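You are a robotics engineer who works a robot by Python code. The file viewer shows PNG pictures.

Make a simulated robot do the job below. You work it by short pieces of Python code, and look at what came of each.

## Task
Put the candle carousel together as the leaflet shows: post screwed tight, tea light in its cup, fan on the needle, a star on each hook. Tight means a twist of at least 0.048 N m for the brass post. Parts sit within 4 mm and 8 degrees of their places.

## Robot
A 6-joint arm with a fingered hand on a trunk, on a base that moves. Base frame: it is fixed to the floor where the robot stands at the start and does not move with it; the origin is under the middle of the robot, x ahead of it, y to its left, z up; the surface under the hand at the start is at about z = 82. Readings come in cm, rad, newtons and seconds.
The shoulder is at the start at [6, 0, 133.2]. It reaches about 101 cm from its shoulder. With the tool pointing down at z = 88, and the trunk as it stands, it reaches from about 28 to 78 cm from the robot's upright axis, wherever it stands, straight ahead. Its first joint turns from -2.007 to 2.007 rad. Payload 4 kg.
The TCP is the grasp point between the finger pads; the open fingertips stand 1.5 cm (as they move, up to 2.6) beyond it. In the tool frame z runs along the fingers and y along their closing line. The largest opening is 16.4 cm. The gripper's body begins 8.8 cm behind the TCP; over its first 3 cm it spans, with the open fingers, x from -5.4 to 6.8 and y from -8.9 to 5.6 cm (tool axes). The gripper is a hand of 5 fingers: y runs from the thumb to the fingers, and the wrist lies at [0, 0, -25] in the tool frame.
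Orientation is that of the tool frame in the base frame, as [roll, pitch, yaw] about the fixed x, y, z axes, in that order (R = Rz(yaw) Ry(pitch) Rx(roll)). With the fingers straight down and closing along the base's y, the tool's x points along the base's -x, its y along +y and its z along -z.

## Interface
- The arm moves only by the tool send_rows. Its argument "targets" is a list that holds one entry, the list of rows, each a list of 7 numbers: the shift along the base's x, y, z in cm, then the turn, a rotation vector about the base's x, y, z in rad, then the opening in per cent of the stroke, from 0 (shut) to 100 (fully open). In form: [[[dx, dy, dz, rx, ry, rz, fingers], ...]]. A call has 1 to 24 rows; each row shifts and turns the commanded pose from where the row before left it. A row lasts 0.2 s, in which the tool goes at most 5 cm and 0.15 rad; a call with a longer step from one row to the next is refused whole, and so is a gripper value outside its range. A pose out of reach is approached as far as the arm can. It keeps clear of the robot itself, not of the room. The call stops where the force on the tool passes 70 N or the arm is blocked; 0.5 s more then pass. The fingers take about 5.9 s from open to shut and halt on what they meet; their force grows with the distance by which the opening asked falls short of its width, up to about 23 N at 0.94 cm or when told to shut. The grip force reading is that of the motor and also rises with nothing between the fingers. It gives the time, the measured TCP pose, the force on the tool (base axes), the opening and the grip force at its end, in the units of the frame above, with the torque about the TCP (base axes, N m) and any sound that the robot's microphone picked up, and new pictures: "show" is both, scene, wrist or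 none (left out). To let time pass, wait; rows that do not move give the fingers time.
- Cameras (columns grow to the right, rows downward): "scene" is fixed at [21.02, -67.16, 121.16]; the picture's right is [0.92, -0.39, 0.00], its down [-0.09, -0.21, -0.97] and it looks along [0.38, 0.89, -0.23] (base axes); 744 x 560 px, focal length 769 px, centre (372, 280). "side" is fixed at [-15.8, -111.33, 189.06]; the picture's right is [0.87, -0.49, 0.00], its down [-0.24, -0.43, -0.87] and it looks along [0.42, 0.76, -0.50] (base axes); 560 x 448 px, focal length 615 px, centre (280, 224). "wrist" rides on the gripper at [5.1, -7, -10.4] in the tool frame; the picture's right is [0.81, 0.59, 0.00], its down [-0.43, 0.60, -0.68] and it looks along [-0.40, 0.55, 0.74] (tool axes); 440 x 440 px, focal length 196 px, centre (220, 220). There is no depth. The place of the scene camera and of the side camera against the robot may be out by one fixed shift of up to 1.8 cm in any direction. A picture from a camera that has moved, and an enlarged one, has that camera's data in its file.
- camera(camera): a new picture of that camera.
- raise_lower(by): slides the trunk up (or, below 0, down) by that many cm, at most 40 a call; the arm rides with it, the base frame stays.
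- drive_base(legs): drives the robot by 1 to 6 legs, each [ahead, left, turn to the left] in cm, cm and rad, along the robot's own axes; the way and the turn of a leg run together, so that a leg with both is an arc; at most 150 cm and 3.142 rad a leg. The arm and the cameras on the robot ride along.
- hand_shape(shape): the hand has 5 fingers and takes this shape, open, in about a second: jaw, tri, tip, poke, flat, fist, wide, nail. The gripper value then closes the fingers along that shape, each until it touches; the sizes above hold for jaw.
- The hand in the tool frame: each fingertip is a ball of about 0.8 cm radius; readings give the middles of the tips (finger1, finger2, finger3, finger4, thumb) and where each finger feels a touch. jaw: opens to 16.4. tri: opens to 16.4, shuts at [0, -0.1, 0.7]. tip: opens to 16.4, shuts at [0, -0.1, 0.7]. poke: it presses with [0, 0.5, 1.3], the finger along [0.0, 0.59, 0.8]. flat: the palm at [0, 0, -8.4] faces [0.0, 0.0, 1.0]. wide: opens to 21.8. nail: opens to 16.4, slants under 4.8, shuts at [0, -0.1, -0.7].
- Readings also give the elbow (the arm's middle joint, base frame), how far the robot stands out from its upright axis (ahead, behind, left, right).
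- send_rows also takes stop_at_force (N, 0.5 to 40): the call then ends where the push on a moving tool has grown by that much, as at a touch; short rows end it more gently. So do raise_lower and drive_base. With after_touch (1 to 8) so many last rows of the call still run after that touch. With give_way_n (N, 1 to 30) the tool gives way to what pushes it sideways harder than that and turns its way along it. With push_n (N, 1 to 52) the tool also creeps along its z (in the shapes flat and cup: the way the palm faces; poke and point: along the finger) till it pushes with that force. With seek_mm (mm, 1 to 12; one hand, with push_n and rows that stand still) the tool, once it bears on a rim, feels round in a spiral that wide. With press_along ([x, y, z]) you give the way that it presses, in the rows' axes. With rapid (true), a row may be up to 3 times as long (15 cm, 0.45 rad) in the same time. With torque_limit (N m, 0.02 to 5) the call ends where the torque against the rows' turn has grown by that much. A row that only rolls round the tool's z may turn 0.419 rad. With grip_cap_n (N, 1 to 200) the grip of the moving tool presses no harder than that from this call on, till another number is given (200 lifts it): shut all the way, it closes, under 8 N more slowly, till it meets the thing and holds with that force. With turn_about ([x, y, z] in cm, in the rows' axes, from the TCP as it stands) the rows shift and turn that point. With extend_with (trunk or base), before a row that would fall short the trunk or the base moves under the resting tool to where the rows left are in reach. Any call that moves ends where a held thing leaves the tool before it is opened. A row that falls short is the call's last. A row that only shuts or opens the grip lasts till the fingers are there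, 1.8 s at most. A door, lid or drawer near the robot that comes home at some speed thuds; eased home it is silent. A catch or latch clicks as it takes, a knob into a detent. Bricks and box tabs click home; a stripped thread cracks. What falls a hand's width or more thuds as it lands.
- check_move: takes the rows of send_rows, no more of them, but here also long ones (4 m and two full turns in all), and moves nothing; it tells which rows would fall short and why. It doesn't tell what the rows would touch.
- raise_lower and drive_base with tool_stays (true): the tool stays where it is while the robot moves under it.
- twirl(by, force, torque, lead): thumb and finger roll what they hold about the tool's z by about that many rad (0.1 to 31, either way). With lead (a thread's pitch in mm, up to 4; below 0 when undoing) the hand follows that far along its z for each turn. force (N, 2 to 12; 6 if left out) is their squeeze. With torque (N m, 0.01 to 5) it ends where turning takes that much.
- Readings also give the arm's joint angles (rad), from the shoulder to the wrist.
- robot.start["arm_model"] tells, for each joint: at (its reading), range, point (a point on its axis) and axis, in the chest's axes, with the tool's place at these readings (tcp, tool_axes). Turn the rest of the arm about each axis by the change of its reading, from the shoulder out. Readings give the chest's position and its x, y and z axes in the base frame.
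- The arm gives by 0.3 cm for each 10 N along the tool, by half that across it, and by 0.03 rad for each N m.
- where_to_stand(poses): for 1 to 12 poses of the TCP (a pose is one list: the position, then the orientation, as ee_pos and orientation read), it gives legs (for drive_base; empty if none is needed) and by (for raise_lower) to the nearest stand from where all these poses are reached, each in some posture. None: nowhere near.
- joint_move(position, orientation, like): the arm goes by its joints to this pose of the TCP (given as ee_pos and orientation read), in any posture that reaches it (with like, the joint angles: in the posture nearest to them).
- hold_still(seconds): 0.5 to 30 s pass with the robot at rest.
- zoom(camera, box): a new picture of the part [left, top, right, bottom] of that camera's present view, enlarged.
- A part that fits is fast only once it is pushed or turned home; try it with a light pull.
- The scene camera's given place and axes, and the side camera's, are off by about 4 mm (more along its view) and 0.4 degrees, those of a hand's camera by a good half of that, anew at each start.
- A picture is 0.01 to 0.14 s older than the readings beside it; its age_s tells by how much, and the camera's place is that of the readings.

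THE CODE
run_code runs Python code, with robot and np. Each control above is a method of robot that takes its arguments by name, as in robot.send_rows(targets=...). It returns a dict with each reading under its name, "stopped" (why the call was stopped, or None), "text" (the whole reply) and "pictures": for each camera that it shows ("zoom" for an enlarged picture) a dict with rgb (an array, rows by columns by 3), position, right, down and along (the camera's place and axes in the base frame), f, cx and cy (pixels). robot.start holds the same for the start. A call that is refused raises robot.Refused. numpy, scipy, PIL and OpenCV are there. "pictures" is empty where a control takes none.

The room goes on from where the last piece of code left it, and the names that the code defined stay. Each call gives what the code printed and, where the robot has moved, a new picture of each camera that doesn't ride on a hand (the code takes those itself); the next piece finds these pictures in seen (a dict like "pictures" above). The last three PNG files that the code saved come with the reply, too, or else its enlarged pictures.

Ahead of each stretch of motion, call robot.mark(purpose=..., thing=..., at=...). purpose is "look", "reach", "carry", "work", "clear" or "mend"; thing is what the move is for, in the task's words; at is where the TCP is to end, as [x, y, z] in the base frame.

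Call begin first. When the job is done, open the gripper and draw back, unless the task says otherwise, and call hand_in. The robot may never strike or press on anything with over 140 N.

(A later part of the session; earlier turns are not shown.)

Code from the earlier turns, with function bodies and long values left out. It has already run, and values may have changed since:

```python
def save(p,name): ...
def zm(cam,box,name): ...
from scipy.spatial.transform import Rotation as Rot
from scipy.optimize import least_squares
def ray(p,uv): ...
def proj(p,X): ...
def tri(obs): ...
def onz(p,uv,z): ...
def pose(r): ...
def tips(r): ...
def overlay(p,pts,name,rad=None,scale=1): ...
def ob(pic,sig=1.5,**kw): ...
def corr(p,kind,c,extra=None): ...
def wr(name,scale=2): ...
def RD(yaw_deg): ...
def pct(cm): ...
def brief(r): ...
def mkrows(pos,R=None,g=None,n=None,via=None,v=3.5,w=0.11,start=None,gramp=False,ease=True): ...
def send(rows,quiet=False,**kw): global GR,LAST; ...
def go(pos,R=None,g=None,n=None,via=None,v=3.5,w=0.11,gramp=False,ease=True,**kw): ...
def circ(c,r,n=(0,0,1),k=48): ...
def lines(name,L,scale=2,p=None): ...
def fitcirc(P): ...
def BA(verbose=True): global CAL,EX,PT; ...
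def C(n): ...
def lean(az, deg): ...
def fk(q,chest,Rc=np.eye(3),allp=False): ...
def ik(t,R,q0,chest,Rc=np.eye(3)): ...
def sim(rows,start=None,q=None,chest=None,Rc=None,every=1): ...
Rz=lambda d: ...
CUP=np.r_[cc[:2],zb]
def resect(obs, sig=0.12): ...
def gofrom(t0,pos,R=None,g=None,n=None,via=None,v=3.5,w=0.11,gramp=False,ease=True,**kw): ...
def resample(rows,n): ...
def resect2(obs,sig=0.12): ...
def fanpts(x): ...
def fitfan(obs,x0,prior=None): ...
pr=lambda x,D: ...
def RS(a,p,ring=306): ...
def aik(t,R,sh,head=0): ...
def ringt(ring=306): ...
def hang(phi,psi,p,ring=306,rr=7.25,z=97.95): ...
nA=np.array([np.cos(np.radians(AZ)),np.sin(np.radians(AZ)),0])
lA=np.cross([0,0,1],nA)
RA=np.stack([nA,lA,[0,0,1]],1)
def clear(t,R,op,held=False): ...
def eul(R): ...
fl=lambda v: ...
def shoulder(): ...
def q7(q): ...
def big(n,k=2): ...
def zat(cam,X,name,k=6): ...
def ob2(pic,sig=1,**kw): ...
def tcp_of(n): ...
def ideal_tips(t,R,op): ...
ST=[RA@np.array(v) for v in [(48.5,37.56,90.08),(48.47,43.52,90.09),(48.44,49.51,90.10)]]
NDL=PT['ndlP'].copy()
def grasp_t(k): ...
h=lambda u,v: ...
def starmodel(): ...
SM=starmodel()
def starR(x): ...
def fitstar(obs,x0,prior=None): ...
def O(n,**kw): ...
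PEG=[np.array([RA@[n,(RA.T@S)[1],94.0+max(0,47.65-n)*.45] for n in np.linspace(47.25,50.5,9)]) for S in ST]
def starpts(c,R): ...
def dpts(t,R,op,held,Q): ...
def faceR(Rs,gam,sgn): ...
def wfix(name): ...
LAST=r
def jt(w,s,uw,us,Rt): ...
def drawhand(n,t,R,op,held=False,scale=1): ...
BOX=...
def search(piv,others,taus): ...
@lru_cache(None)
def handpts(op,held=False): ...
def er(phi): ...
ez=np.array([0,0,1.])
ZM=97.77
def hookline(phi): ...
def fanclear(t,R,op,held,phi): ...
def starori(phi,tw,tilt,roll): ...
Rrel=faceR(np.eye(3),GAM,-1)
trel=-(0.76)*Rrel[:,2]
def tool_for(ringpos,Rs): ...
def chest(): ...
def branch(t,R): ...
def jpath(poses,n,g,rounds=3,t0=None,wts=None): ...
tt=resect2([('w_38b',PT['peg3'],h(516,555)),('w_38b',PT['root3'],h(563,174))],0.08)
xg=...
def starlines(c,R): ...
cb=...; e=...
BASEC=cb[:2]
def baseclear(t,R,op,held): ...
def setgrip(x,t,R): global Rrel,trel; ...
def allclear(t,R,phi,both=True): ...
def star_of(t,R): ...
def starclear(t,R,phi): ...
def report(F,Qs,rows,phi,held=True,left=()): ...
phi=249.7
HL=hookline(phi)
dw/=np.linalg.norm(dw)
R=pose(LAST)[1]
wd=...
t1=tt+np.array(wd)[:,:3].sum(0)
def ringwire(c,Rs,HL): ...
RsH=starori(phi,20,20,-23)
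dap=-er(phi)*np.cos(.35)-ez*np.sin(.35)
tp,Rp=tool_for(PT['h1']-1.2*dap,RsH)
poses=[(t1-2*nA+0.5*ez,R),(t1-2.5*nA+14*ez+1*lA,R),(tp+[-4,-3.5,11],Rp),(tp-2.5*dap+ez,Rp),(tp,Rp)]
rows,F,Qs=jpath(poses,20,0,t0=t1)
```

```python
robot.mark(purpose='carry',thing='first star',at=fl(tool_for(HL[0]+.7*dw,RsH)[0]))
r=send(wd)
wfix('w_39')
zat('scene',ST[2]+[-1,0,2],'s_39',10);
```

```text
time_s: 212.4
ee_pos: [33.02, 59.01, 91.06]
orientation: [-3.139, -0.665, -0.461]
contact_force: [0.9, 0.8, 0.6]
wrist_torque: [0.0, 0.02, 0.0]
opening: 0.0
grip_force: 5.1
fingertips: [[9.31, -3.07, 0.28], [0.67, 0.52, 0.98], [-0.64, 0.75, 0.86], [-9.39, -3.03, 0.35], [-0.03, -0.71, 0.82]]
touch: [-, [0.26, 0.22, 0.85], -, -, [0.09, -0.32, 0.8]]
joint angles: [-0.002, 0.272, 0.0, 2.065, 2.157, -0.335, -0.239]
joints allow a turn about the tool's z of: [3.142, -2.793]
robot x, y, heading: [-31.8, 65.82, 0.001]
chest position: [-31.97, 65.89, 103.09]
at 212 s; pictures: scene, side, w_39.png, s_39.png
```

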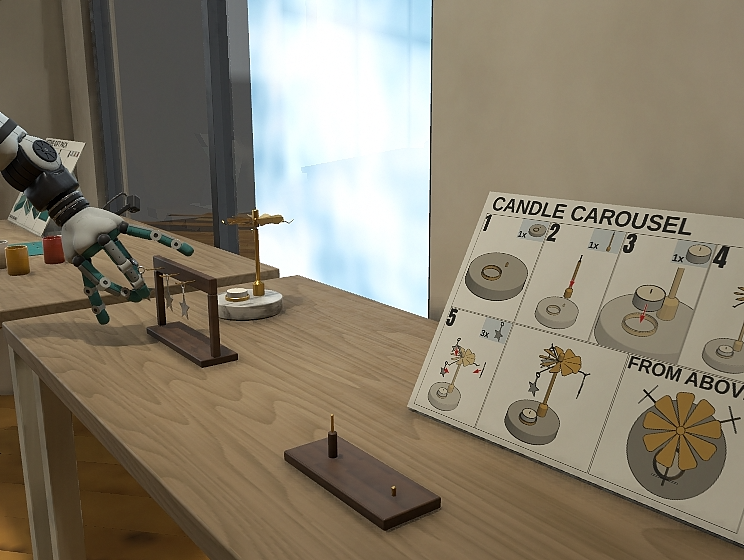

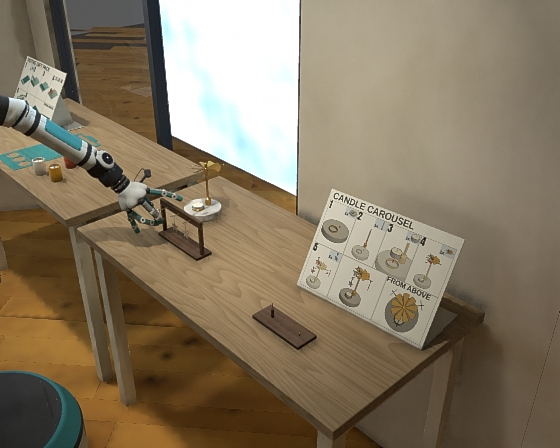

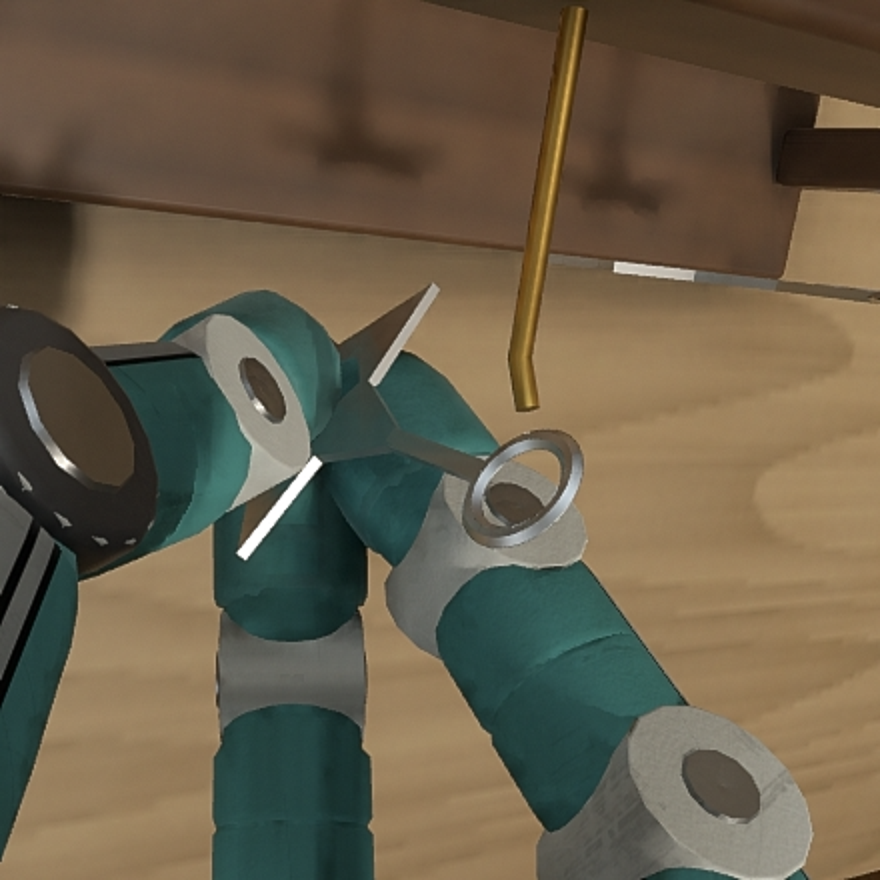

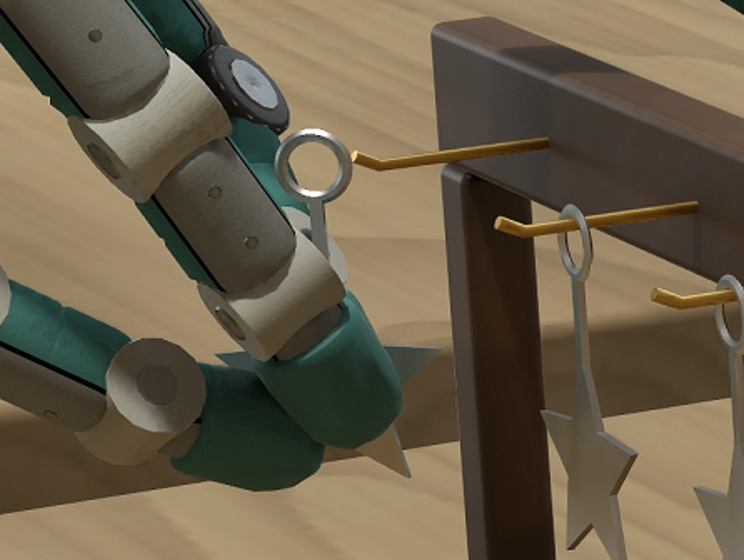

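```python
r=send(rows)
wfix('w_40')
wr('w_40a')
zat('scene',PT['h1'],'s_40',10);
```

```text
time_s: 216.7
ee_pos: [53.39, 62.39, 96.01]
orientation: [2.593, -0.995, 0.388]
contact_force: [-0.7, 0.4, 0.5]
wrist_torque: [0.02, -0.03, -0.01]
opening: 0.0
grip_force: 5.1
fingertips: [[9.31, -3.07, 0.28], [0.67, 0.52, 0.98], [-0.64, 0.75, 0.86], [-9.39, -3.03, 0.35], [-0.03, -0.71, 0.82]]
touch: [-, [0.33, 0.18, 0.89], -, -, [0.09, -0.27, 0.82]]
joint angles: [-0.031, 0.616, 0.0, 1.621, 0.967, -0.293, 0.428]
joints allow a turn about the tool's z of: [2.618, -3.491]
robot x, y, heading: [-31.8, 65.82, 0.001]
chest position: [-31.71, 65.95, 103.07]
at 217 s; pictures: scene, side, w_40.png, w_40a.png, s_40.png
```

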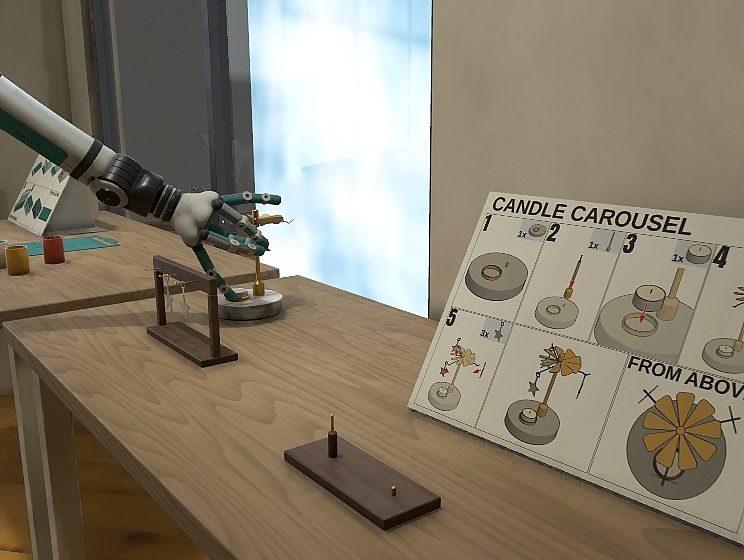

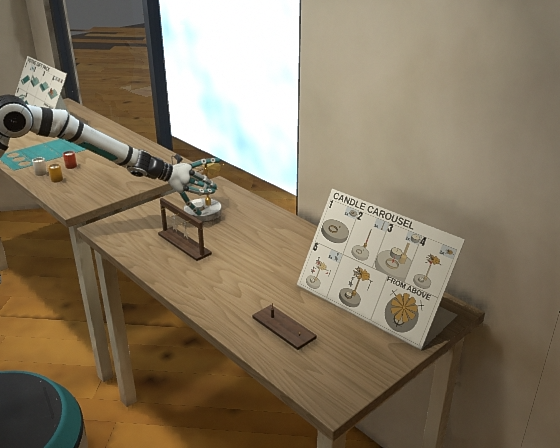

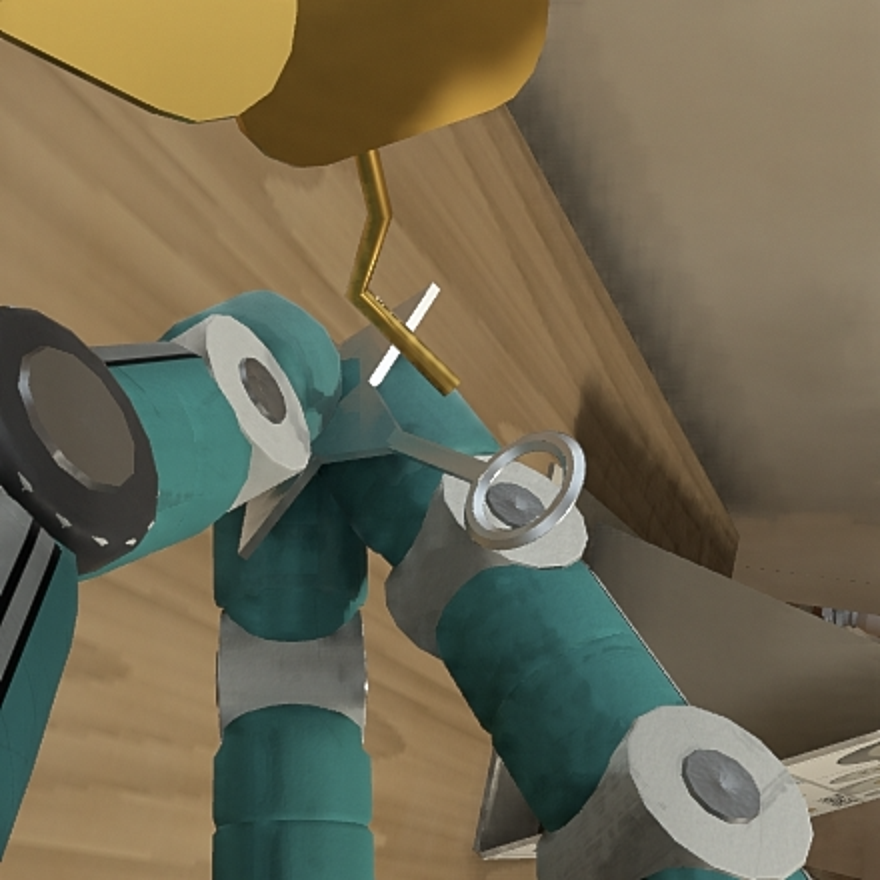

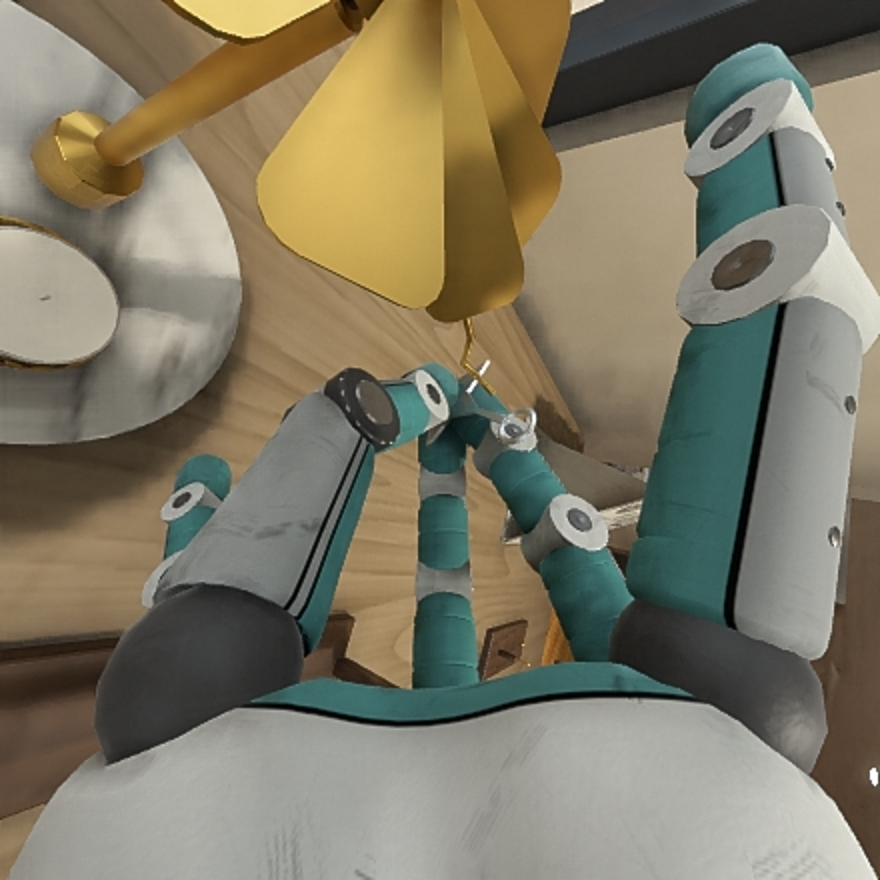

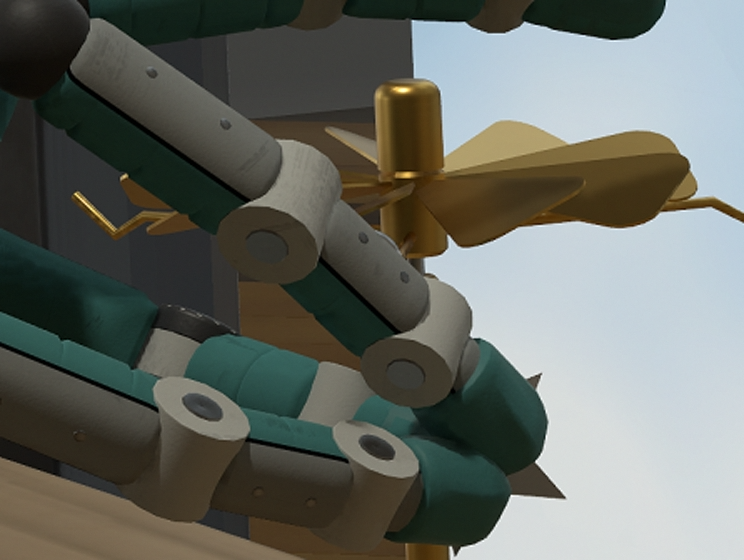

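```python
print(proj(C('s_40'),PT['h0']))
tt=resect2([('w_40',PT['h1'],h(452,388)),('w_40',PT['v1'],h(358,291)),('w_40a',PT['neckP'],h(115,147))],0.12);print(tt,tp)
zat('side',PT['h1'],'d_40',14)
xg=fitstar(O('w_40',ring=(526,491),Rm=(436,286),Lm=(243,557),nURm=(373,383),nULm=(317,459))+O('s_40',R=(541,373),BR=(565,498),BL=(455,555)),[*star_of(tp,Rp)[0],phi+200,20,-23])
ringp=xg[:3]+starR(xg)@SM['ring'];print(ringp,PT['h1']-1.2*dap)
R=pose(LAST)[1];print('in tool',R.T@(xg[:3]-tt),R.T@(ringp-tt),R.T@starR(xg)[:,0])
HLa=HL+(PT['h1']+PT['v1']-HL[0]-HL[4])/2
for n in ('w_40','d_40'): lines(n,starlines(xg[:3],starR(xg))+[HLa])
```

```text
[ 74.164 194.8  ]
resid [ 0.041 -0.035  0.001 -0.047 -0.036  0.054] shift [-0.026  0.099 -0.064 -0.001  0.003  0.001]
[53.632 62.462 96.117] [53.642 62.297 96.153]
star [ 54.398  62.313  95.776 451.19   18.595 -21.859] max resid 0.028
[53.028 63.357 98.96 ] [52.992 63.322 98.922]
in tool [ 0.069 -0.018  0.848] [ 2.265  0.002 -2.03 ] [-0.082 -0.994 -0.07 ]
at 217 s; pictures: d_40.png, w_40_o.png, d_40_o.png
```

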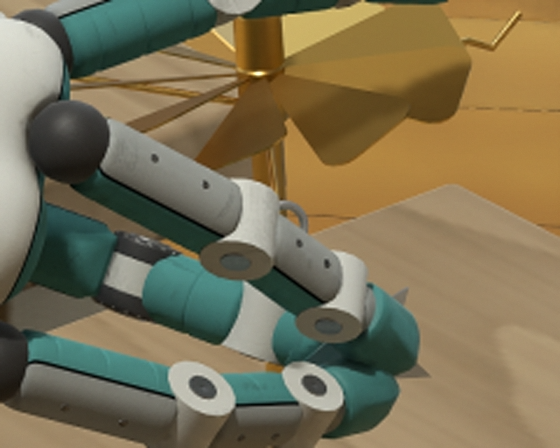

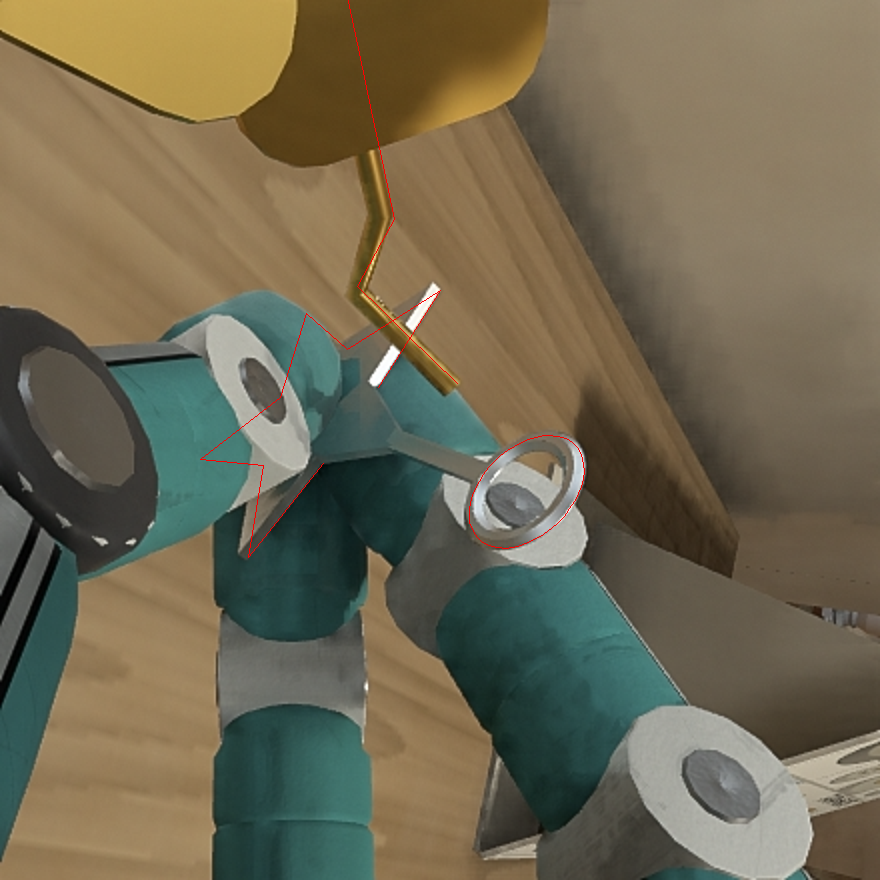

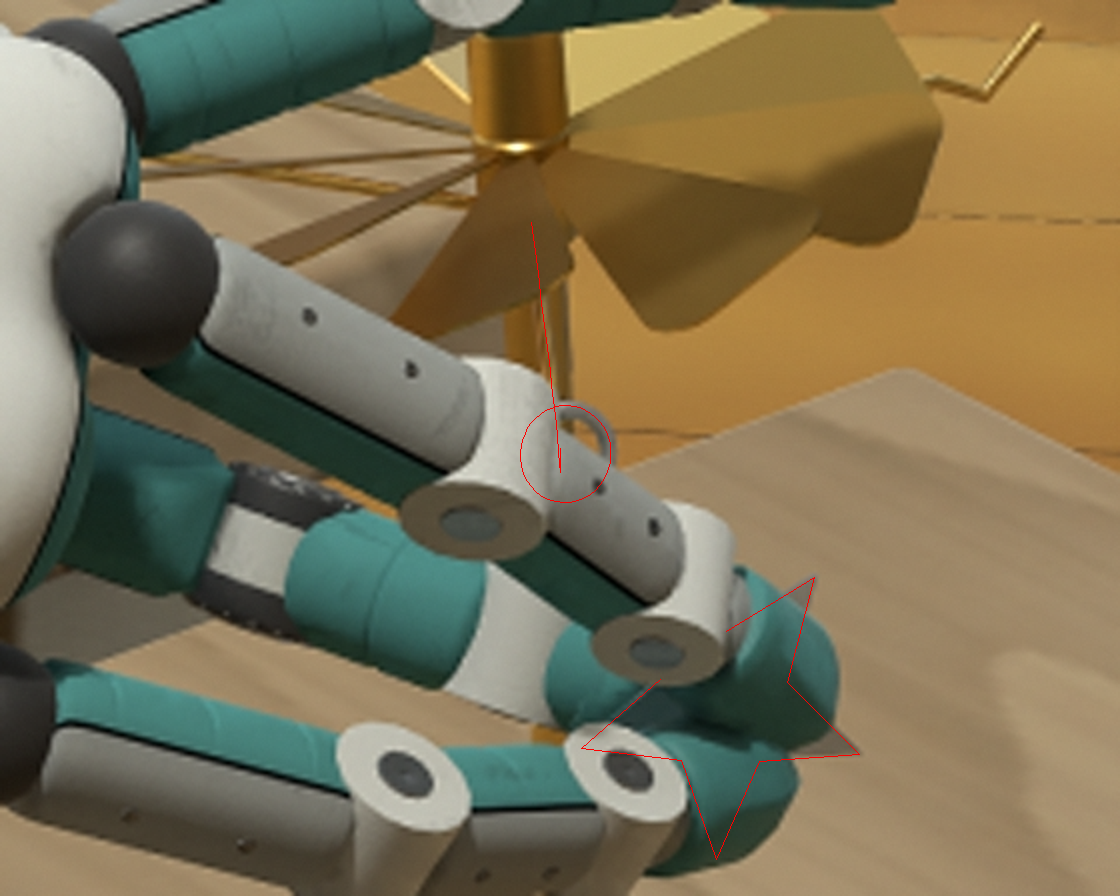

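```python
setgrip(xg,tt,pose(LAST)[1])
tip=PT['h1']+[0,0,-0.04]
r=gofrom(tt,tt+(tip+0.7*dw-ringp),None,None,n=9,via=[tt+(tip-0.15*dw-ringp)])
T_CMD=tt+(tip+0.7*dw-ringp)
wfix('w_41')
zat('scene',PT['h1'],'s_41',9);zat('side',PT['h1'],'d_41',14);
```

```text
time_s: 218.8
ee_pos: [53.85, 63.81, 95.02]
orientation: [2.593, -0.995, 0.388]
contact_force: [0.5, -0.1, 0.2]
wrist_torque: [0.05, 0.02, 0.01]
opening: 0.0
grip_force: 5.2
fingertips: [[9.31, -3.07, 0.28], [0.67, 0.52, 0.98], [-0.64, 0.75, 0.86], [-9.39, -3.03, 0.35], [-0.03, -0.71, 0.82]]
touch: [-, [0.28, 0.21, 0.93], -, -, [0.07, -0.25, 0.83]]
joint angles: [-0.058, 0.644, 0.0, 1.6, 0.998, -0.314, 0.412]
joints allow a turn about the tool's z of: [2.618, -3.316]
robot x, y, heading: [-31.8, 65.82, 0.001]
chest position: [-31.71, 65.96, 103.07]
at 219 s; pictures: scene, side, w_41.png, s_41.png, d_41.png
```

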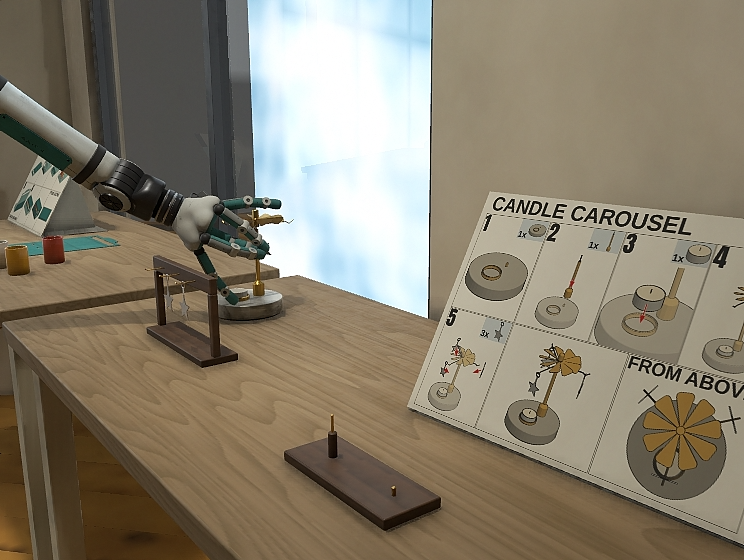

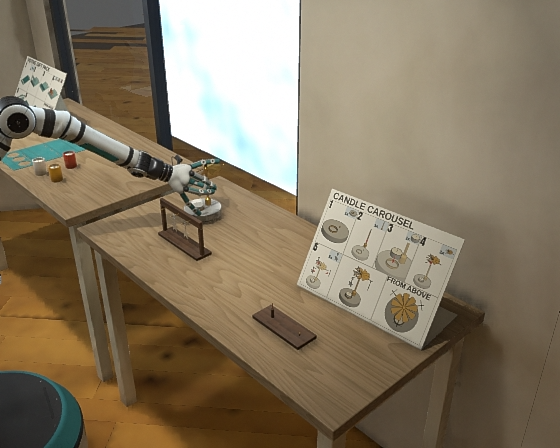

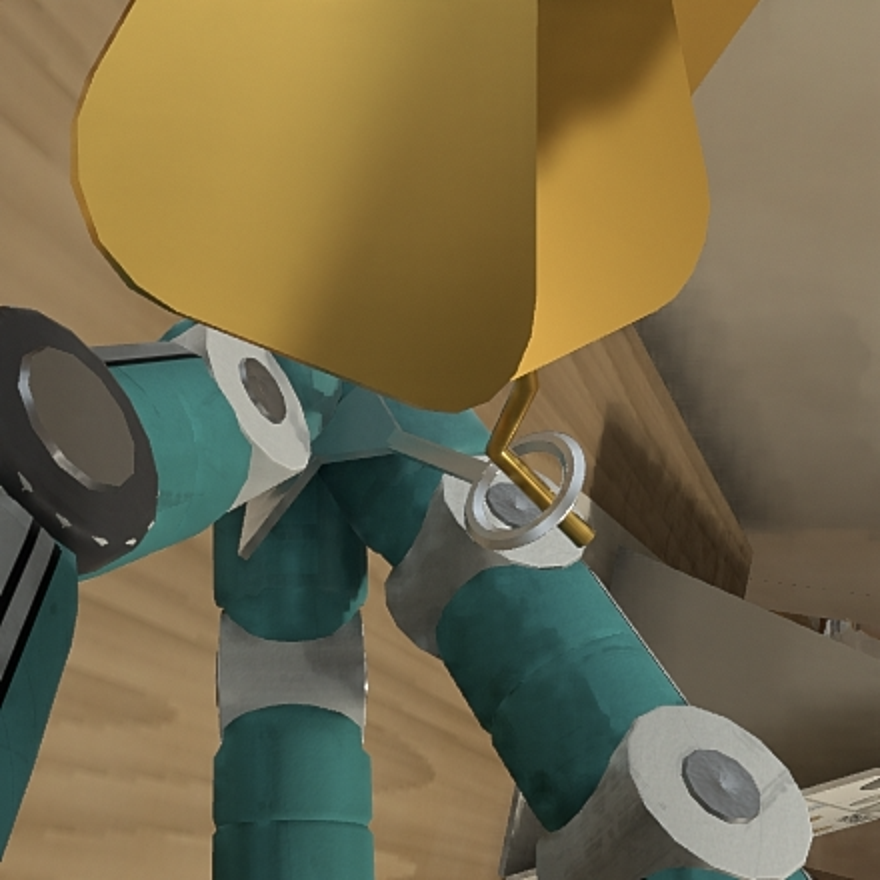

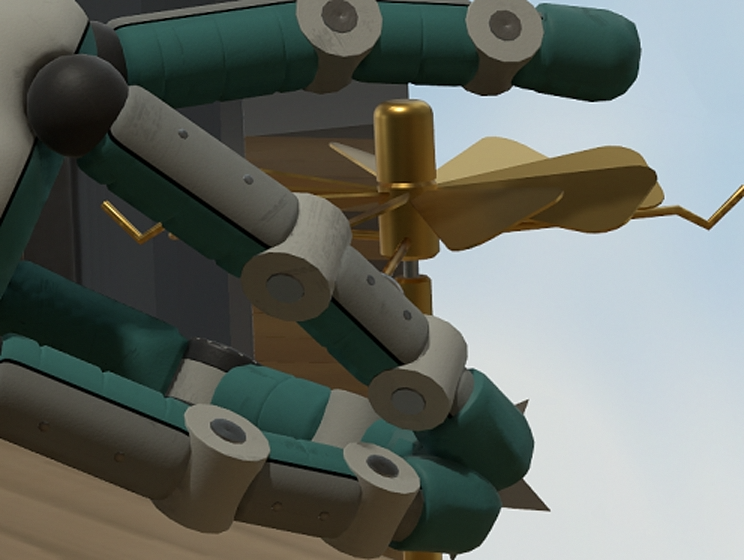

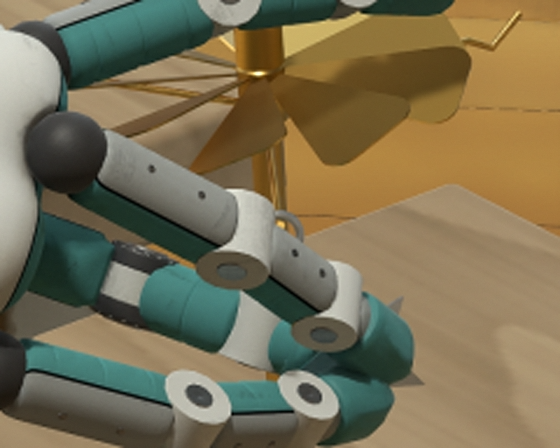

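```python
def ring_at(phi,s=0.7):
    H=hookline(phi);d=H[4]-H[0];return H[0]+s*d/np.linalg.norm(d)
def carryplan(t0,phi0,phi1,n,tw1,j5mid=None,roll1=-21,tilt1=20):
    R0=pose(LAST)[1];c0,Rs0=star_of(t0,R0);p0=c0+Rs0@SM['ring'];e0=Rot.from_matrix(Rs0).as_euler('ZYX',degrees=True);tw0=(e0[0]-phi0)%360-180
    q=ik(t0,R0,LAST['joint angles'],*chest())[0];j50=q[4]
    k=(np.arange(n)+.5)/n;wv=np.minimum(1,np.minimum(k,1-k)/0.3);u=np.cumsum(wv)/wv.sum()
    des=[(ring_at(phi0+(phi1-phi0)*x)+(p0-ring_at(phi0))*max(0,1-2*x),starori(phi0+(phi1-phi0)*x,tw0+(tw1-tw0)*x,e0[1]+(tilt1-e0[1])*x,e0[2]+(roll1-e0[2])*x)) for x in u]
    Q=np.array([branch(*tool_for(*d)) for d in des]);far=np.abs(Q[:,5])>0.3
    j5=np.interp(u,np.r_[0,u[far]],np.r_[j50,Q[far,4]])
    F=[(t0,R0)];Qs=[q]
    for (p,Rs),jj in zip(des,j5):
        def f(x):
            qq=q7([x[0],x[1],x[2],jj,x[3],x[4]]);t,R=fk(qq,*chest());c,Rq=star_of(t,R)
            return np.r_[20*(c+Rq@SM['ring']-p),10*Rot.from_matrix(Rq@Rs.T).as_rotvec()]
        x=least_squares(f,q[[0,1,3,5,6]]).x;q=np.array(q7([x[0],x[1],x[2],jj,x[3],x[4]]));F.append(fk(q,*chest()));Qs.append(q)
    rows=[[*fl(b[0]-a[0]),*fl(Rot.from_matrix(b[1]@a[1].T).as_rotvec()),0.] for a,b in zip(F[:-1],F[1:])]
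    for x,(t,R),q,w in zip(u,F[1:],Qs[1:],rows):
        ph=phi0+(phi1-phi0)*x;e=Rot.from_matrix(star_of(t,R)[1]).as_euler('ZYX',degrees=True);e[0]=(e[0]-ph)%360-180
        print(round(ph,1),np.round(e),q[3:],np.round(allclear(t,R,ph-2,False),1),round(np.linalg.norm(w[3:6]),3))
    return rows,F,Qs
rows,F,Qs=carryplan(T_CMD,249.7,312,24,10)
print(robot.check_move(targets=[rows])['text'])
```

```text
250.0 [ 21.  19. -22.] [ 1.586  1.015 -0.308  0.392] [1.  1.8 1.  3.  1. ] 0.004
250.7 [ 21.  19. -21.] [ 1.581  1.031 -0.296  0.368] [1.  1.8 1.  3.  1. ] 0.01
252.0 [ 21.  19. -21.] [ 1.572  1.058 -0.275  0.329] [0.9 1.8 0.9 3.2 1.1] 0.017
253.8 [ 20.  19. -20.] [ 1.559  1.097 -0.245  0.273] [0.8 1.8 0.9 3.4 1.2] 0.024
256.1 [ 20.  19. -19.] [ 1.543  1.146 -0.204  0.199] [0.7 1.8 0.9 3.7 1.3] 0.033
259.0 [ 20.  19. -17.] [ 1.523  1.206 -0.151  0.108] [0.6 1.8 0.9 4.  1.4] 0.043
262.3 [ 19.  18. -16.] [ 1.5    1.277 -0.085 -0.002] [0.5 1.9 0.9 4.4 1.5] 0.054
266.0 [ 19.  18. -16.] [ 1.475  1.356 -0.01  -0.124] [0.4 1.9 0.9 4.7 1.6] 0.062
269.7 [ 19.  18. -16.] [ 1.45   1.435  0.065 -0.246] [0.4 1.9 0.9 5.  1.6] 0.064
273.4 [ 19.  18. -17.] [ 1.426  1.513  0.136 -0.366] [0.5 1.9 0.9 5.3 1.6] 0.064
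277.1 [ 18.  18. -18.] [ 1.404  1.592  0.203 -0.483] [0.6 1.9 0.9 5.6 1.5] 0.062
280.8 [ 17.  18. -19.] [ 1.383  1.671  0.264 -0.595] [0.7 1.9 0.9 5.9 1.4] 0.059
284.6 [ 15.  19. -21.] [ 1.364  1.75   0.317 -0.703] [0.9 1.9 0.9 5.6 1.4] 0.055
288.3 [ 14.  19. -21.] [ 1.321  1.642  0.369 -0.628] [0.9 1.9 0.9 5.8 1.5] 0.052
292.0 [ 14.  20. -21.] [ 1.274  1.555  0.422 -0.571] [0.9 1.9 0.9 6.1 1.6] 0.052
295.7 [ 13.  20. -21.] [ 1.222  1.482  0.477 -0.526] [0.9 1.9 0.9 6.4 1.7] 0.052
299.4 [ 12.  20. -21.] [ 1.166  1.419  0.533 -0.489] [0.9 1.9 0.9 6.5 1.8] 0.052
302.7 [ 12.  20. -21.] [ 1.111  1.369  0.585 -0.461] [0.9 1.9 0.9 6.6 1.9] 0.047
305.6 [ 11.  20. -21.] [ 1.06   1.33   0.63  -0.439] [0.8 1.9 0.9 6.7 2. ] 0.04
307.9 [ 11.  20. -21.] [ 1.016  1.3    0.667 -0.422] [0.8 2.  0.9 6.8 2.1] 0.033
309.7 [ 10.  20. -21.] [ 0.98   1.278  0.696 -0.409] [0.8 2.  0.8 6.9 2.2] 0.026
311.0 [ 10.  20. -21.] [ 0.953  1.263  0.717 -0.399] [0.8 2.  0.8 7.  2.2] 0.018
311.7 [ 10.  20. -21.] [ 0.936  1.254  0.73  -0.394] [0.8 2.  0.8 7.  2.2] 0.011
312.0 [ 10.  20. -21.] [ 0.93   1.251  0.734 -0.392] [0.8 2.  0.8 7.  2.2] 0.004
every row is in reach
fingertips at the last pose, as now bent (base frame): [[61.2, 73.3, 101.7], [62.8, 66.5, 95.3], [62.7, 65.7, 94.4], [58.4, 63.1, 86.2], [61.8, 66.9, 94.5]]
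at 219 s; pictures: scene, side
```

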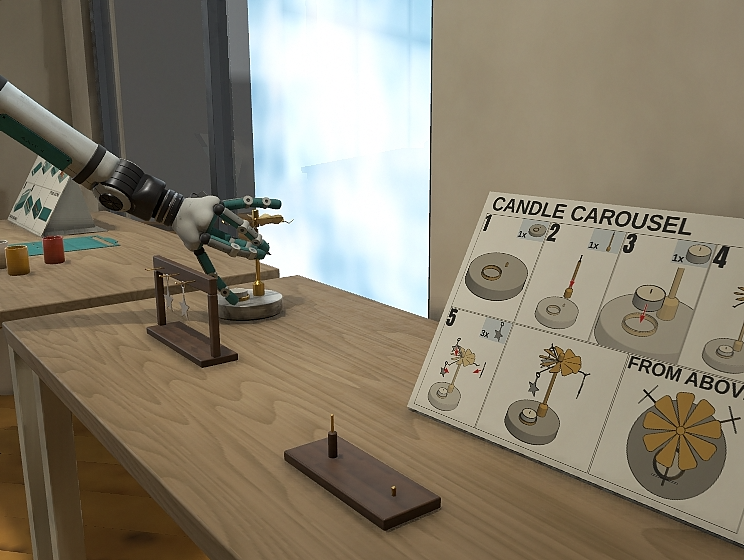

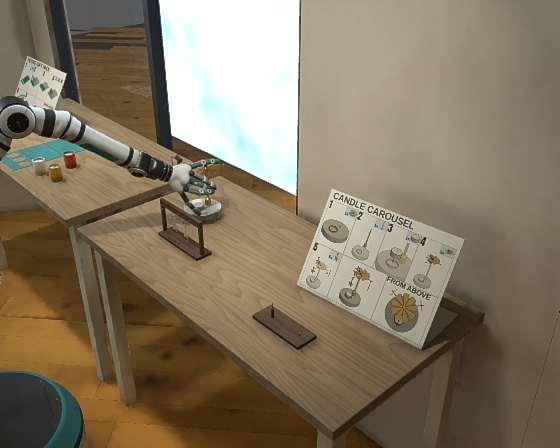

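```python
def carryplan(t0,phi0,phi1,n,tw1,roll1=-22,tilt1=20,twx=28):
    R0=pose(LAST)[1];c0,Rs0=star_of(t0,R0);p0=c0+Rs0@SM['ring'];e0=Rot.from_matrix(Rs0).as_euler('ZYX',degrees=True);tw0=(e0[0]-phi0)%360-180
    q=ik(t0,R0,LAST['joint angles'],*chest())[0];j50=q[4]
    k=(np.arange(n)+.5)/n;wv=np.minimum(1,np.minimum(k,1-k)/0.27);u=np.cumsum(wv)/wv.sum();PH=phi0+(phi1-phi0)*u
    des=[(ring_at(ph)+(p0-ring_at(phi0))*max(0,1-2*x),starori(ph,np.interp(ph,[phi0,258,275,phi1],[tw0,twx,twx-3,tw1]),e0[1]+(tilt1-e0[1])*x,e0[2]+(roll1-e0[2])*x)) for x,ph in zip(u,PH)]
    Q=np.array([branch(*tool_for(*d)) for d in des]);far=np.abs(Q[:,5])>0.45
    j5=np.interp(u,np.r_[0,u[far]],np.r_[j50,Q[far,4]])
    F=[(t0,R0)];Qs=[q]
    for (p,Rs),jj in zip(des,j5):
        def f(x):
            qq=q7([x[0],x[1],x[2],jj,x[3],x[4]]);t,R=fk(qq,*chest());c,Rq=star_of(t,R)
            return np.r_[20*(c+Rq@SM['ring']-p),10*Rot.from_matrix(Rq@Rs.T).as_rotvec()]
        x=least_squares(f,q[[0,1,3,5,6]]).x;q=np.array(q7([x[0],x[1],x[2],jj,x[3],x[4]]));F.append(fk(q,*chest()));Qs.append(q)
    rows=[[*fl(b[0]-a[0]),*fl(Rot.from_matrix(b[1]@a[1].T).as_rotvec()),0.] for a,b in zip(F[:-1],F[1:])]
    for ph,(t,R),q,w in zip(PH,F[1:],Qs[1:],rows):
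        e=Rot.from_matrix(star_of(t,R)[1]).as_euler('ZYX',degrees=True);e[0]=(e[0]-ph)%360-180
        print(round(ph,1),np.round(e),q[3:],np.round(allclear(t,R,ph-2,False),1),round(np.linalg.norm(w[3:6]),3))
    return rows,F,Qs
rows,F,Qs=carryplan(T_CMD,249.7,312,24,11)
```

```text
250.0 [ 22.  19. -22.] [ 1.585  1.028 -0.303  0.377] [1.  1.8 1.  3.  1. ] 0.007
250.8 [ 22.  19. -21.] [ 1.579  1.039 -0.277  0.349] [0.9 1.7 1.  3.1 1.1] 0.022
252.2 [ 23.  19. -19.] [ 1.569  1.058 -0.232  0.301] [0.8 1.7 1.  3.3 1.2] 0.038
254.1 [ 24.  19. -18.] [ 1.553  1.084 -0.164  0.232] [0.6 1.6 1.  3.5 1.4] 0.057
256.5 [ 27.  18. -16.] [ 1.529  1.119 -0.069  0.139] [0.4 1.5 1.  3.9 1.6] 0.079
259.6 [ 28.  18. -15.] [1.5   1.16  0.022 0.043] [0.3 1.4 1.  4.2 1.8] 0.075
263.1 [ 28.  18. -14.] [ 1.47   1.21   0.095 -0.049] [0.3 1.5 1.  4.5 1.9] 0.061
266.7 [ 28.  17. -14.] [ 1.439  1.259  0.169 -0.14 ] [0.3 1.5 1.  4.8 1.9] 0.063
270.2 [ 28.  17. -15.] [ 1.408  1.308  0.24  -0.229] [0.4 1.5 1.  5.1 1.9] 0.063
273.8 [ 28.  17. -16.] [ 1.376  1.357  0.308 -0.314] [0.5 1.5 1.  5.4 1.9] 0.062
277.3 [ 26.  18. -17.] [ 1.348  1.406  0.361 -0.391] [0.6 1.6 1.  5.8 1.8] 0.052
280.8 [ 25.  18. -19.] [ 1.322  1.456  0.405 -0.462] [0.7 1.6 1.  6.1 1.7] 0.046
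284.4 [ 22.  19. -20.] [ 1.297  1.505  0.445 -0.531] [0.8 1.7 0.9 6.  1.7] 0.044
287.9 [ 20.  19. -22.] [ 1.274  1.554  0.481 -0.596] [0.9 1.7 0.9 5.7 1.7] 0.042
291.5 [ 19.  20. -22.] [ 1.229  1.5    0.521 -0.562] [0.9 1.7 0.9 6.  1.7] 0.039
295.0 [ 17.  20. -22.] [ 1.182  1.451  0.561 -0.531] [0.9 1.8 0.9 6.2 1.8] 0.039
298.6 [ 16.  20. -22.] [ 1.131  1.407  0.602 -0.503] [0.9 1.8 0.9 6.3 1.9] 0.039
302.1 [ 15.  20. -22.] [ 1.078  1.366  0.644 -0.477] [0.9 1.9 0.9 6.3 2. ] 0.039
305.2 [ 14.  20. -22.] [ 1.03   1.333  0.68  -0.456] [0.9 1.9 0.9 6.4 2.1] 0.033
307.6 [ 13.  20. -22.] [ 0.988  1.308  0.71  -0.439] [0.9 1.9 0.9 6.5 2.1] 0.027
309.5 [ 12.  20. -22.] [ 0.954  1.29   0.734 -0.427] [0.9 1.9 0.9 6.6 2.2] 0.021
310.9 [ 11.  20. -22.] [ 0.929  1.277  0.751 -0.417] [0.9 1.9 0.9 6.7 2.2] 0.015
311.7 [ 11.  20. -22.] [ 0.913  1.269  0.761 -0.412] [0.9 1.9 0.9 6.7 2.2] 0.009
312.0 [ 11.  20. -22.] [ 0.908  1.266  0.765 -0.41 ] [0.9 1.9 0.9 6.8 2.2] 0.003
at 219 s; pictures: none, as the robot has not moved
```

```python
def carryplan(t0,phi0,phi1,n,tw1,roll1=-22,tilt1=22,twx=10,tiltx=25):
    R0=pose(LAST)[1];c0,Rs0=star_of(t0,R0);p0=c0+Rs0@SM['ring'];e0=Rot.from_matrix(Rs0).as_euler('ZYX',degrees=True);tw0=(e0[0]-phi0)%360-180
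    q=ik(t0,R0,LAST['joint angles'],*chest())[0];j50=q[4]
    k=(np.arange(n)+.5)/n;wv=np.minimum(1,np.minimum(k,1-k)/0.27);u=np.cumsum(wv)/wv.sum();PH=phi0+(phi1-phi0)*u
    des=[(ring_at(ph)+(p0-ring_at(phi0))*max(0,1-2*x),starori(ph,np.interp(ph,[phi0,272,phi1],[tw0,twx,tw1]),np.interp(ph,[phi0,268,phi1],[e0[1],tiltx,tilt1]),e0[2]+(roll1-e0[2])*x)) for x,ph in zip(u,PH)]
    Q=np.array([branch(*tool_for(*d)) for d in des]);far=np.abs(Q[:,5])>0.45
    j5=np.interp(u,np.r_[0,u[far]],np.r_[j50,Q[far,4]])
    F=[(t0,R0)];Qs=[q]
    for (p,Rs),jj in zip(des,j5):
        def f(x):
            qq=q7([x[0],x[1],x[2],jj,x[3],x[4]]);t,R=fk(qq,*chest());c,Rq=star_of(t,R)
            return np.r_[20*(c+Rq@SM['ring']-p),10*Rot.from_matrix(Rq@Rs.T).as_rotvec()]
        x=least_squares(f,q[[0,1,3,5,6]]).x;q=np.array(q7([x[0],x[1],x[2],jj,x[3],x[4]]));F.append(fk(q,*chest()));Qs.append(q)
    rows=[[*fl(b[0]-a[0]),*fl(Rot.from_matrix(b[1]@a[1].T).as_rotvec()),0.] for a,b in zip(F[:-1],F[1:])]
    for ph,(t,R),q,w in zip(PH,F[1:],Qs[1:],rows):
        e=Rot.from_matrix(star_of(t,R)[1]).as_euler('ZYX',degrees=True);e[0]=(e[0]-ph)%360-180
        print(round(ph,1),np.round(e),q[3:],np.round(allclear(t,R,ph-2,False),1),round(np.linalg.norm(w[3:6]),3))
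    return rows,F,Qs
rows,F,Qs=carryplan(T_CMD,249.7,312,24,11)
```

```text
250.0 [ 21.  19. -22.] [ 1.585  1.027 -0.31   0.38 ] [1.  1.8 1.  3.  1. ] 0.003
250.8 [ 21.  19. -22.] [ 1.581  1.036 -0.305  0.362] [1.  1.8 1.  3.  1. ] 0.008
252.2 [ 20.  20. -21.] [ 1.573  1.051 -0.297  0.333] [0.9 1.7 0.9 3.2 1.1] 0.013
254.1 [ 19.  20. -21.] [ 1.562  1.072 -0.286  0.292] [0.8 1.7 0.9 3.4 1.1] 0.019
256.5 [ 18.  21. -20.] [ 1.548  1.099 -0.27   0.239] [0.7 1.7 0.9 3.6 1.2] 0.024
259.6 [ 16.  22. -19.] [ 1.531  1.133 -0.25   0.174] [0.5 1.6 0.9 3.9 1.4] 0.03
263.1 [ 14.  23. -18.] [ 1.51   1.172 -0.225  0.097] [0.4 1.6 0.8 4.3 1.6] 0.036
266.7 [ 13.  24. -17.] [ 1.489  1.211 -0.198  0.019] [0.2 1.5 0.8 4.7 1.8] 0.037
270.2 [ 11.  24. -16.] [ 1.468  1.25  -0.16  -0.047] [0.3 1.5 0.8 5.1 1.9] 0.033
273.8 [ 11.  24. -16.] [ 1.445  1.29  -0.093 -0.119] [0.2 1.6 0.8 5.5 1.9] 0.053
277.3 [ 12.  23. -15.] [ 1.418  1.329 -0.005 -0.203] [0.2 1.6 0.8 5.8 2. ] 0.073
280.8 [ 12.  22. -15.] [ 1.39   1.368  0.084 -0.286] [0.2 1.7 0.8 6.2 2.1] 0.074
284.4 [ 13.  22. -16.] [ 1.358  1.407  0.171 -0.368] [0.3 1.7 0.8 6.5 2.1] 0.074
287.9 [ 13.  22. -17.] [ 1.326  1.446  0.255 -0.446] [0.4 1.7 0.8 6.8 2.1] 0.073
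291.5 [ 13.  22. -18.] [ 1.291  1.486  0.333 -0.52 ] [0.5 1.7 0.8 6.6 2.1] 0.07
295.0 [ 12.  22. -20.] [ 1.257  1.525  0.405 -0.589] [0.6 1.7 0.8 6.4 2.1] 0.067
298.6 [ 11.  23. -22.] [ 1.222  1.564  0.47  -0.654] [0.7 1.7 0.8 5.9 2.2] 0.063
302.1 [ 11.  23. -22.] [ 1.157  1.478  0.54  -0.595] [0.7 1.7 0.8 6.  2.3] 0.064
305.2 [ 11.  22. -22.] [ 1.096  1.415  0.601 -0.552] [0.8 1.7 0.8 6.1 2.4] 0.054
307.6 [ 11.  22. -22.] [ 1.041  1.368  0.652 -0.52 ] [0.8 1.7 0.8 6.2 2.4] 0.044
309.5 [ 11.  22. -22.] [ 0.994  1.335  0.692 -0.497] [0.8 1.7 0.8 6.3 2.5] 0.034
310.9 [ 11.  22. -22.] [ 0.959  1.312  0.721 -0.48 ] [0.8 1.7 0.8 6.4 2.5] 0.025
311.7 [ 11.  22. -22.] [ 0.936  1.299  0.739 -0.471] [0.8 1.7 0.8 6.5 2.5] 0.015
312.0 [ 11.  22. -22.] [ 0.929  1.294  0.745 -0.467] [0.8 1.7 0.8 6.5 2.6] 0.005
at 219 s; pictures: none, as the robot has not moved
```

```python
for tw in (10,15,20,25,30,35):
    o=[]
    for tilt in (0,5,10,15,20,30,38):
        def f(x):
            q=aik(*tool_for(ring_at(x[0]),starori(x[0],tw,tilt,x[1])),shoulder());return q[4]*np.array([np.cos(q[3]),np.sin(q[3])])
        x=least_squares(f,[268,-16]).x;Rs=starori(x[0],tw,tilt,x[1])
        o.append('%3d %3d %.1f/%.2f'%(x[0],x[1],allclear(*tool_for(ring_at(x[0]),Rs),x[0]-2,False).min(),ringwire(ring_at(x[0]),Rs,hookline(x[0]))))
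    print(tw,' | '.join(o))
t,R=tool_for(ring_at(266),starori(266,19,18,-16));H=handpts(0,True);X=H[:,:3]@R.T+t;rr=np.linalg.norm(X[:,:2]-NDL[:2],axis=1)
d=np.hypot(np.maximum(rr-5.3,0),np.maximum(np.abs(X[:,2]-(ZM+1.3))-0.7,0))-H[:,3]
for i in np.argsort(d)[:4]: print(H[i],rr[i],X[i,2],d[i])
# true blade outline
for a,b,c in [((650,132),(228,1),0)]: pass
print([ (lambda X:(round(np.linalg.norm(X[0][:2]-[46.45,5.95]),2),round(X[0][2]-86.35,2),X[1]))(tri([(C('s_fan2'),a),(C('d_fan2'),b)])) for a,b in [((475,352),(377,308)),((378,406),(313,351)),((232,388),(193,337)),((153,337),(118,285))]])
```

```text
10 263 -18 -0.8/0.27 | 267 -18 -0.5/0.30 | 270 -18 -0.1/0.33 | 273 -17 0.1/0.35 | 277 -15 0.4/0.37 | 285 -12 -0.4/0.40 | 292  -8 -0.9/0.40
15 258 -18 -0.4/0.26 | 262 -18 -0.1/0.29 | 265 -17 0.1/0.32 | 268 -16 0.4/0.34 | 272 -15 0.3/0.36 | 280 -11 -0.6/0.39 | 288  -7 -0.9/0.40
20 254 -18 -0.2/0.25 | 257 -17 0.1/0.28 | 260 -17 0.5/0.31 | 264 -16 0.6/0.33 | 267 -15 0.2/0.35 | 275 -11 -0.8/0.38 | 283  -6 -0.9/0.38
25 249 -17 0.1/0.23 | 252 -17 0.4/0.26 | 255 -16 0.7/0.29 | 259 -15 0.6/0.32 | 262 -14 0.2/0.34 | 271 -10 -0.8/0.37 | 279  -6 -0.9/0.36
30 244 -17 0.3/0.21 | 247 -17 0.7/0.25 | 251 -16 0.9/0.27 | 254 -15 0.5/0.30 | 258 -14 0.1/0.32 | 266 -10 -0.8/0.35 | 274  -5 -0.9/0.33
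35 239 -17 0.6/0.19 | 242 -16 0.9/0.22 | 246 -16 0.9/0.25 | 249 -15 0.5/0.28 | 253 -13 0.1/0.30 | 261  -9 -0.8/0.33 | 270  -4 -0.9/0.30
[ 8.94  -2.905  0.45   0.85 ] 5.24235514184309 101.03954684352902 0.41954684352903093
[ 8.816 -2.865  0.014  0.864] 4.897304574375232 101.19231928318119 0.5583192831811985
[ 8.693 -2.824 -0.422  0.878] 4.566422003992846 101.34509172283336 0.6970917228333662
[ 8.569 -2.784 -0.858  0.892] 4.253015507409869 101.49786416248553 0.8358641624855339
[(np.float64(5.0), np.float64(1.82), [0.04, 0.04]), (np.float64(5.12), np.float64(0.95), [0.06, 0.06]), (np.float64(4.9), np.float64(0.84), [0.03, 0.03]), (np.float64(5.17), np.float64(1.0), [0.04, 0.04])]
at 219 s; pictures: none, as the robot has not moved
```

```python
rows,F,Qs=carryplan(T_CMD,249.7,312,24,12,roll1=-22,tilt1=18,twx=21,tiltx=15)
cm=min(allclear(t,R,np.degrees(np.arctan2(*((star_of(t,R)[0]+star_of(t,R)[1]@SM['ring']-NDL)[1::-1])))-2,False).min() for t,R in F);print(cm)
assert cm>0.45
robot.mark(purpose='work',thing='fan',at=fl(F[-1][0]))
r=send(rows);T_CMD=F[-1][0]
wfix('w_42')
zat('scene',NDL-[0,0,2],'s_42',7);zat('side',NDL-[0,0,2],'d_42',9);
```

```text
250.0 [ 21.  19. -22.] [ 1.585  1.027 -0.306  0.38 ] [1.  1.8 1.  3.  1. ] 0.004
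250.8 [ 21.  18. -21.] [ 1.58   1.038 -0.289  0.362] [1.  1.8 1.  3.1 1.1] 0.012
252.2 [ 21.  18. -20.] [ 1.571  1.057 -0.26   0.332] [0.9 1.8 1.  3.2 1.1] 0.021
254.1 [ 21.  18. -19.] [ 1.557  1.083 -0.218  0.288] [0.8 1.9 1.  3.4 1.2] 0.031
256.5 [ 21.  17. -18.] [ 1.54   1.116 -0.161  0.231] [0.7 1.9 0.9 3.7 1.3] 0.042
259.6 [ 21.  16. -17.] [ 1.517  1.156 -0.088  0.159] [0.6 2.  1.  4.1 1.4] 0.055
263.1 [ 21.  15. -16.] [1.488 1.204 0.001 0.072] [0.6 2.  1.  4.5 1.4] 0.068
266.7 [ 22.  14. -16.] [ 1.457  1.252  0.093 -0.014] [0.6 2.1 1.  4.8 1.5] 0.071
270.2 [ 22.  14. -16.] [ 1.425  1.299  0.176 -0.107] [0.7 2.1 1.  5.1 1.5] 0.071
273.8 [ 22.  14. -17.] [ 1.394  1.347  0.245 -0.197] [0.7 2.1 1.  5.4 1.5] 0.064
277.3 [ 21.  14. -18.] [ 1.366  1.395  0.304 -0.28 ] [0.8 2.1 1.  5.7 1.4] 0.056
280.8 [ 20.  15. -19.] [ 1.338  1.442  0.358 -0.36 ] [0.9 2.1 1.  6.1 1.3] 0.055
284.4 [ 19.  16. -20.] [ 1.31   1.49   0.409 -0.437] [0.9 2.1 0.9 6.1 1.3] 0.053
287.9 [ 17.  16. -22.] [ 1.284  1.538  0.454 -0.51 ] [1.  2.1 0.9 5.9 1.2] 0.051
291.5 [ 17.  17. -22.] [ 1.235  1.478  0.504 -0.478] [1.  2.1 0.9 6.1 1.3] 0.048
295.0 [ 16.  17. -22.] [ 1.183  1.425  0.554 -0.452] [0.9 2.1 0.9 6.4 1.4] 0.048
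298.6 [ 15.  17. -22.] [ 1.127  1.378  0.605 -0.428] [0.9 2.1 0.9 6.5 1.5] 0.048
302.1 [ 14.  17. -22.] [ 1.066  1.335  0.656 -0.407] [0.9 2.1 0.9 6.5 1.6] 0.048
305.2 [ 14.  18. -22.] [ 1.01   1.3    0.701 -0.39 ] [0.9 2.1 0.9 6.6 1.7] 0.041
307.6 [ 13.  18. -22.] [ 0.96   1.274  0.739 -0.375] [0.9 2.1 0.9 6.8 1.8] 0.033
309.5 [ 13.  18. -22.] [ 0.919  1.254  0.768 -0.364] [0.9 2.1 0.9 6.9 1.9] 0.026
310.9 [ 12.  18. -22.] [ 0.888  1.24   0.79  -0.356] [0.8 2.1 0.9 7.  1.9] 0.019
311.7 [ 12.  18. -22.] [ 0.869  1.232  0.803 -0.351] [0.8 2.1 0.9 7.  2. ] 0.011
312.0 [ 12.  18. -22.] [ 0.863  1.23   0.807 -0.349] [0.8 2.1 0.9 7.  2. ] 0.004
0.6023501275547688
time_s: 224.7
ee_pos: [61.67, 66.19, 94.93]
orientation: [2.609, -1.003, 1.291]
contact_force: [0.3, 0.5, 0.8]
wrist_torque: [-0.01, 0.01, -0.01]
opening: 0.0
grip_force: 4.6
fingertips: [[9.31, -3.07, 0.28], [0.67, 0.52, 0.98], [-0.64, 0.75, 0.86], [-9.39, -3.03, 0.35], [-0.03, -0.71, 0.82]]
touch: [-, [0.3, 0.17, 0.95], -, -, [-0.01, -0.15, 0.83]]
joint angles: [0.19, 1.042, 0.0, 0.892, 1.244, 0.798, -0.367]
joints allow a turn about the tool's z of: [3.316, -2.618]
robot x, y, heading: [-31.8, 65.82, 0.001]
chest position: [-31.66, 65.9, 103.07]
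at 225 s; pictures: scene, side, w_42.png, s_42.png, d_42.png
```

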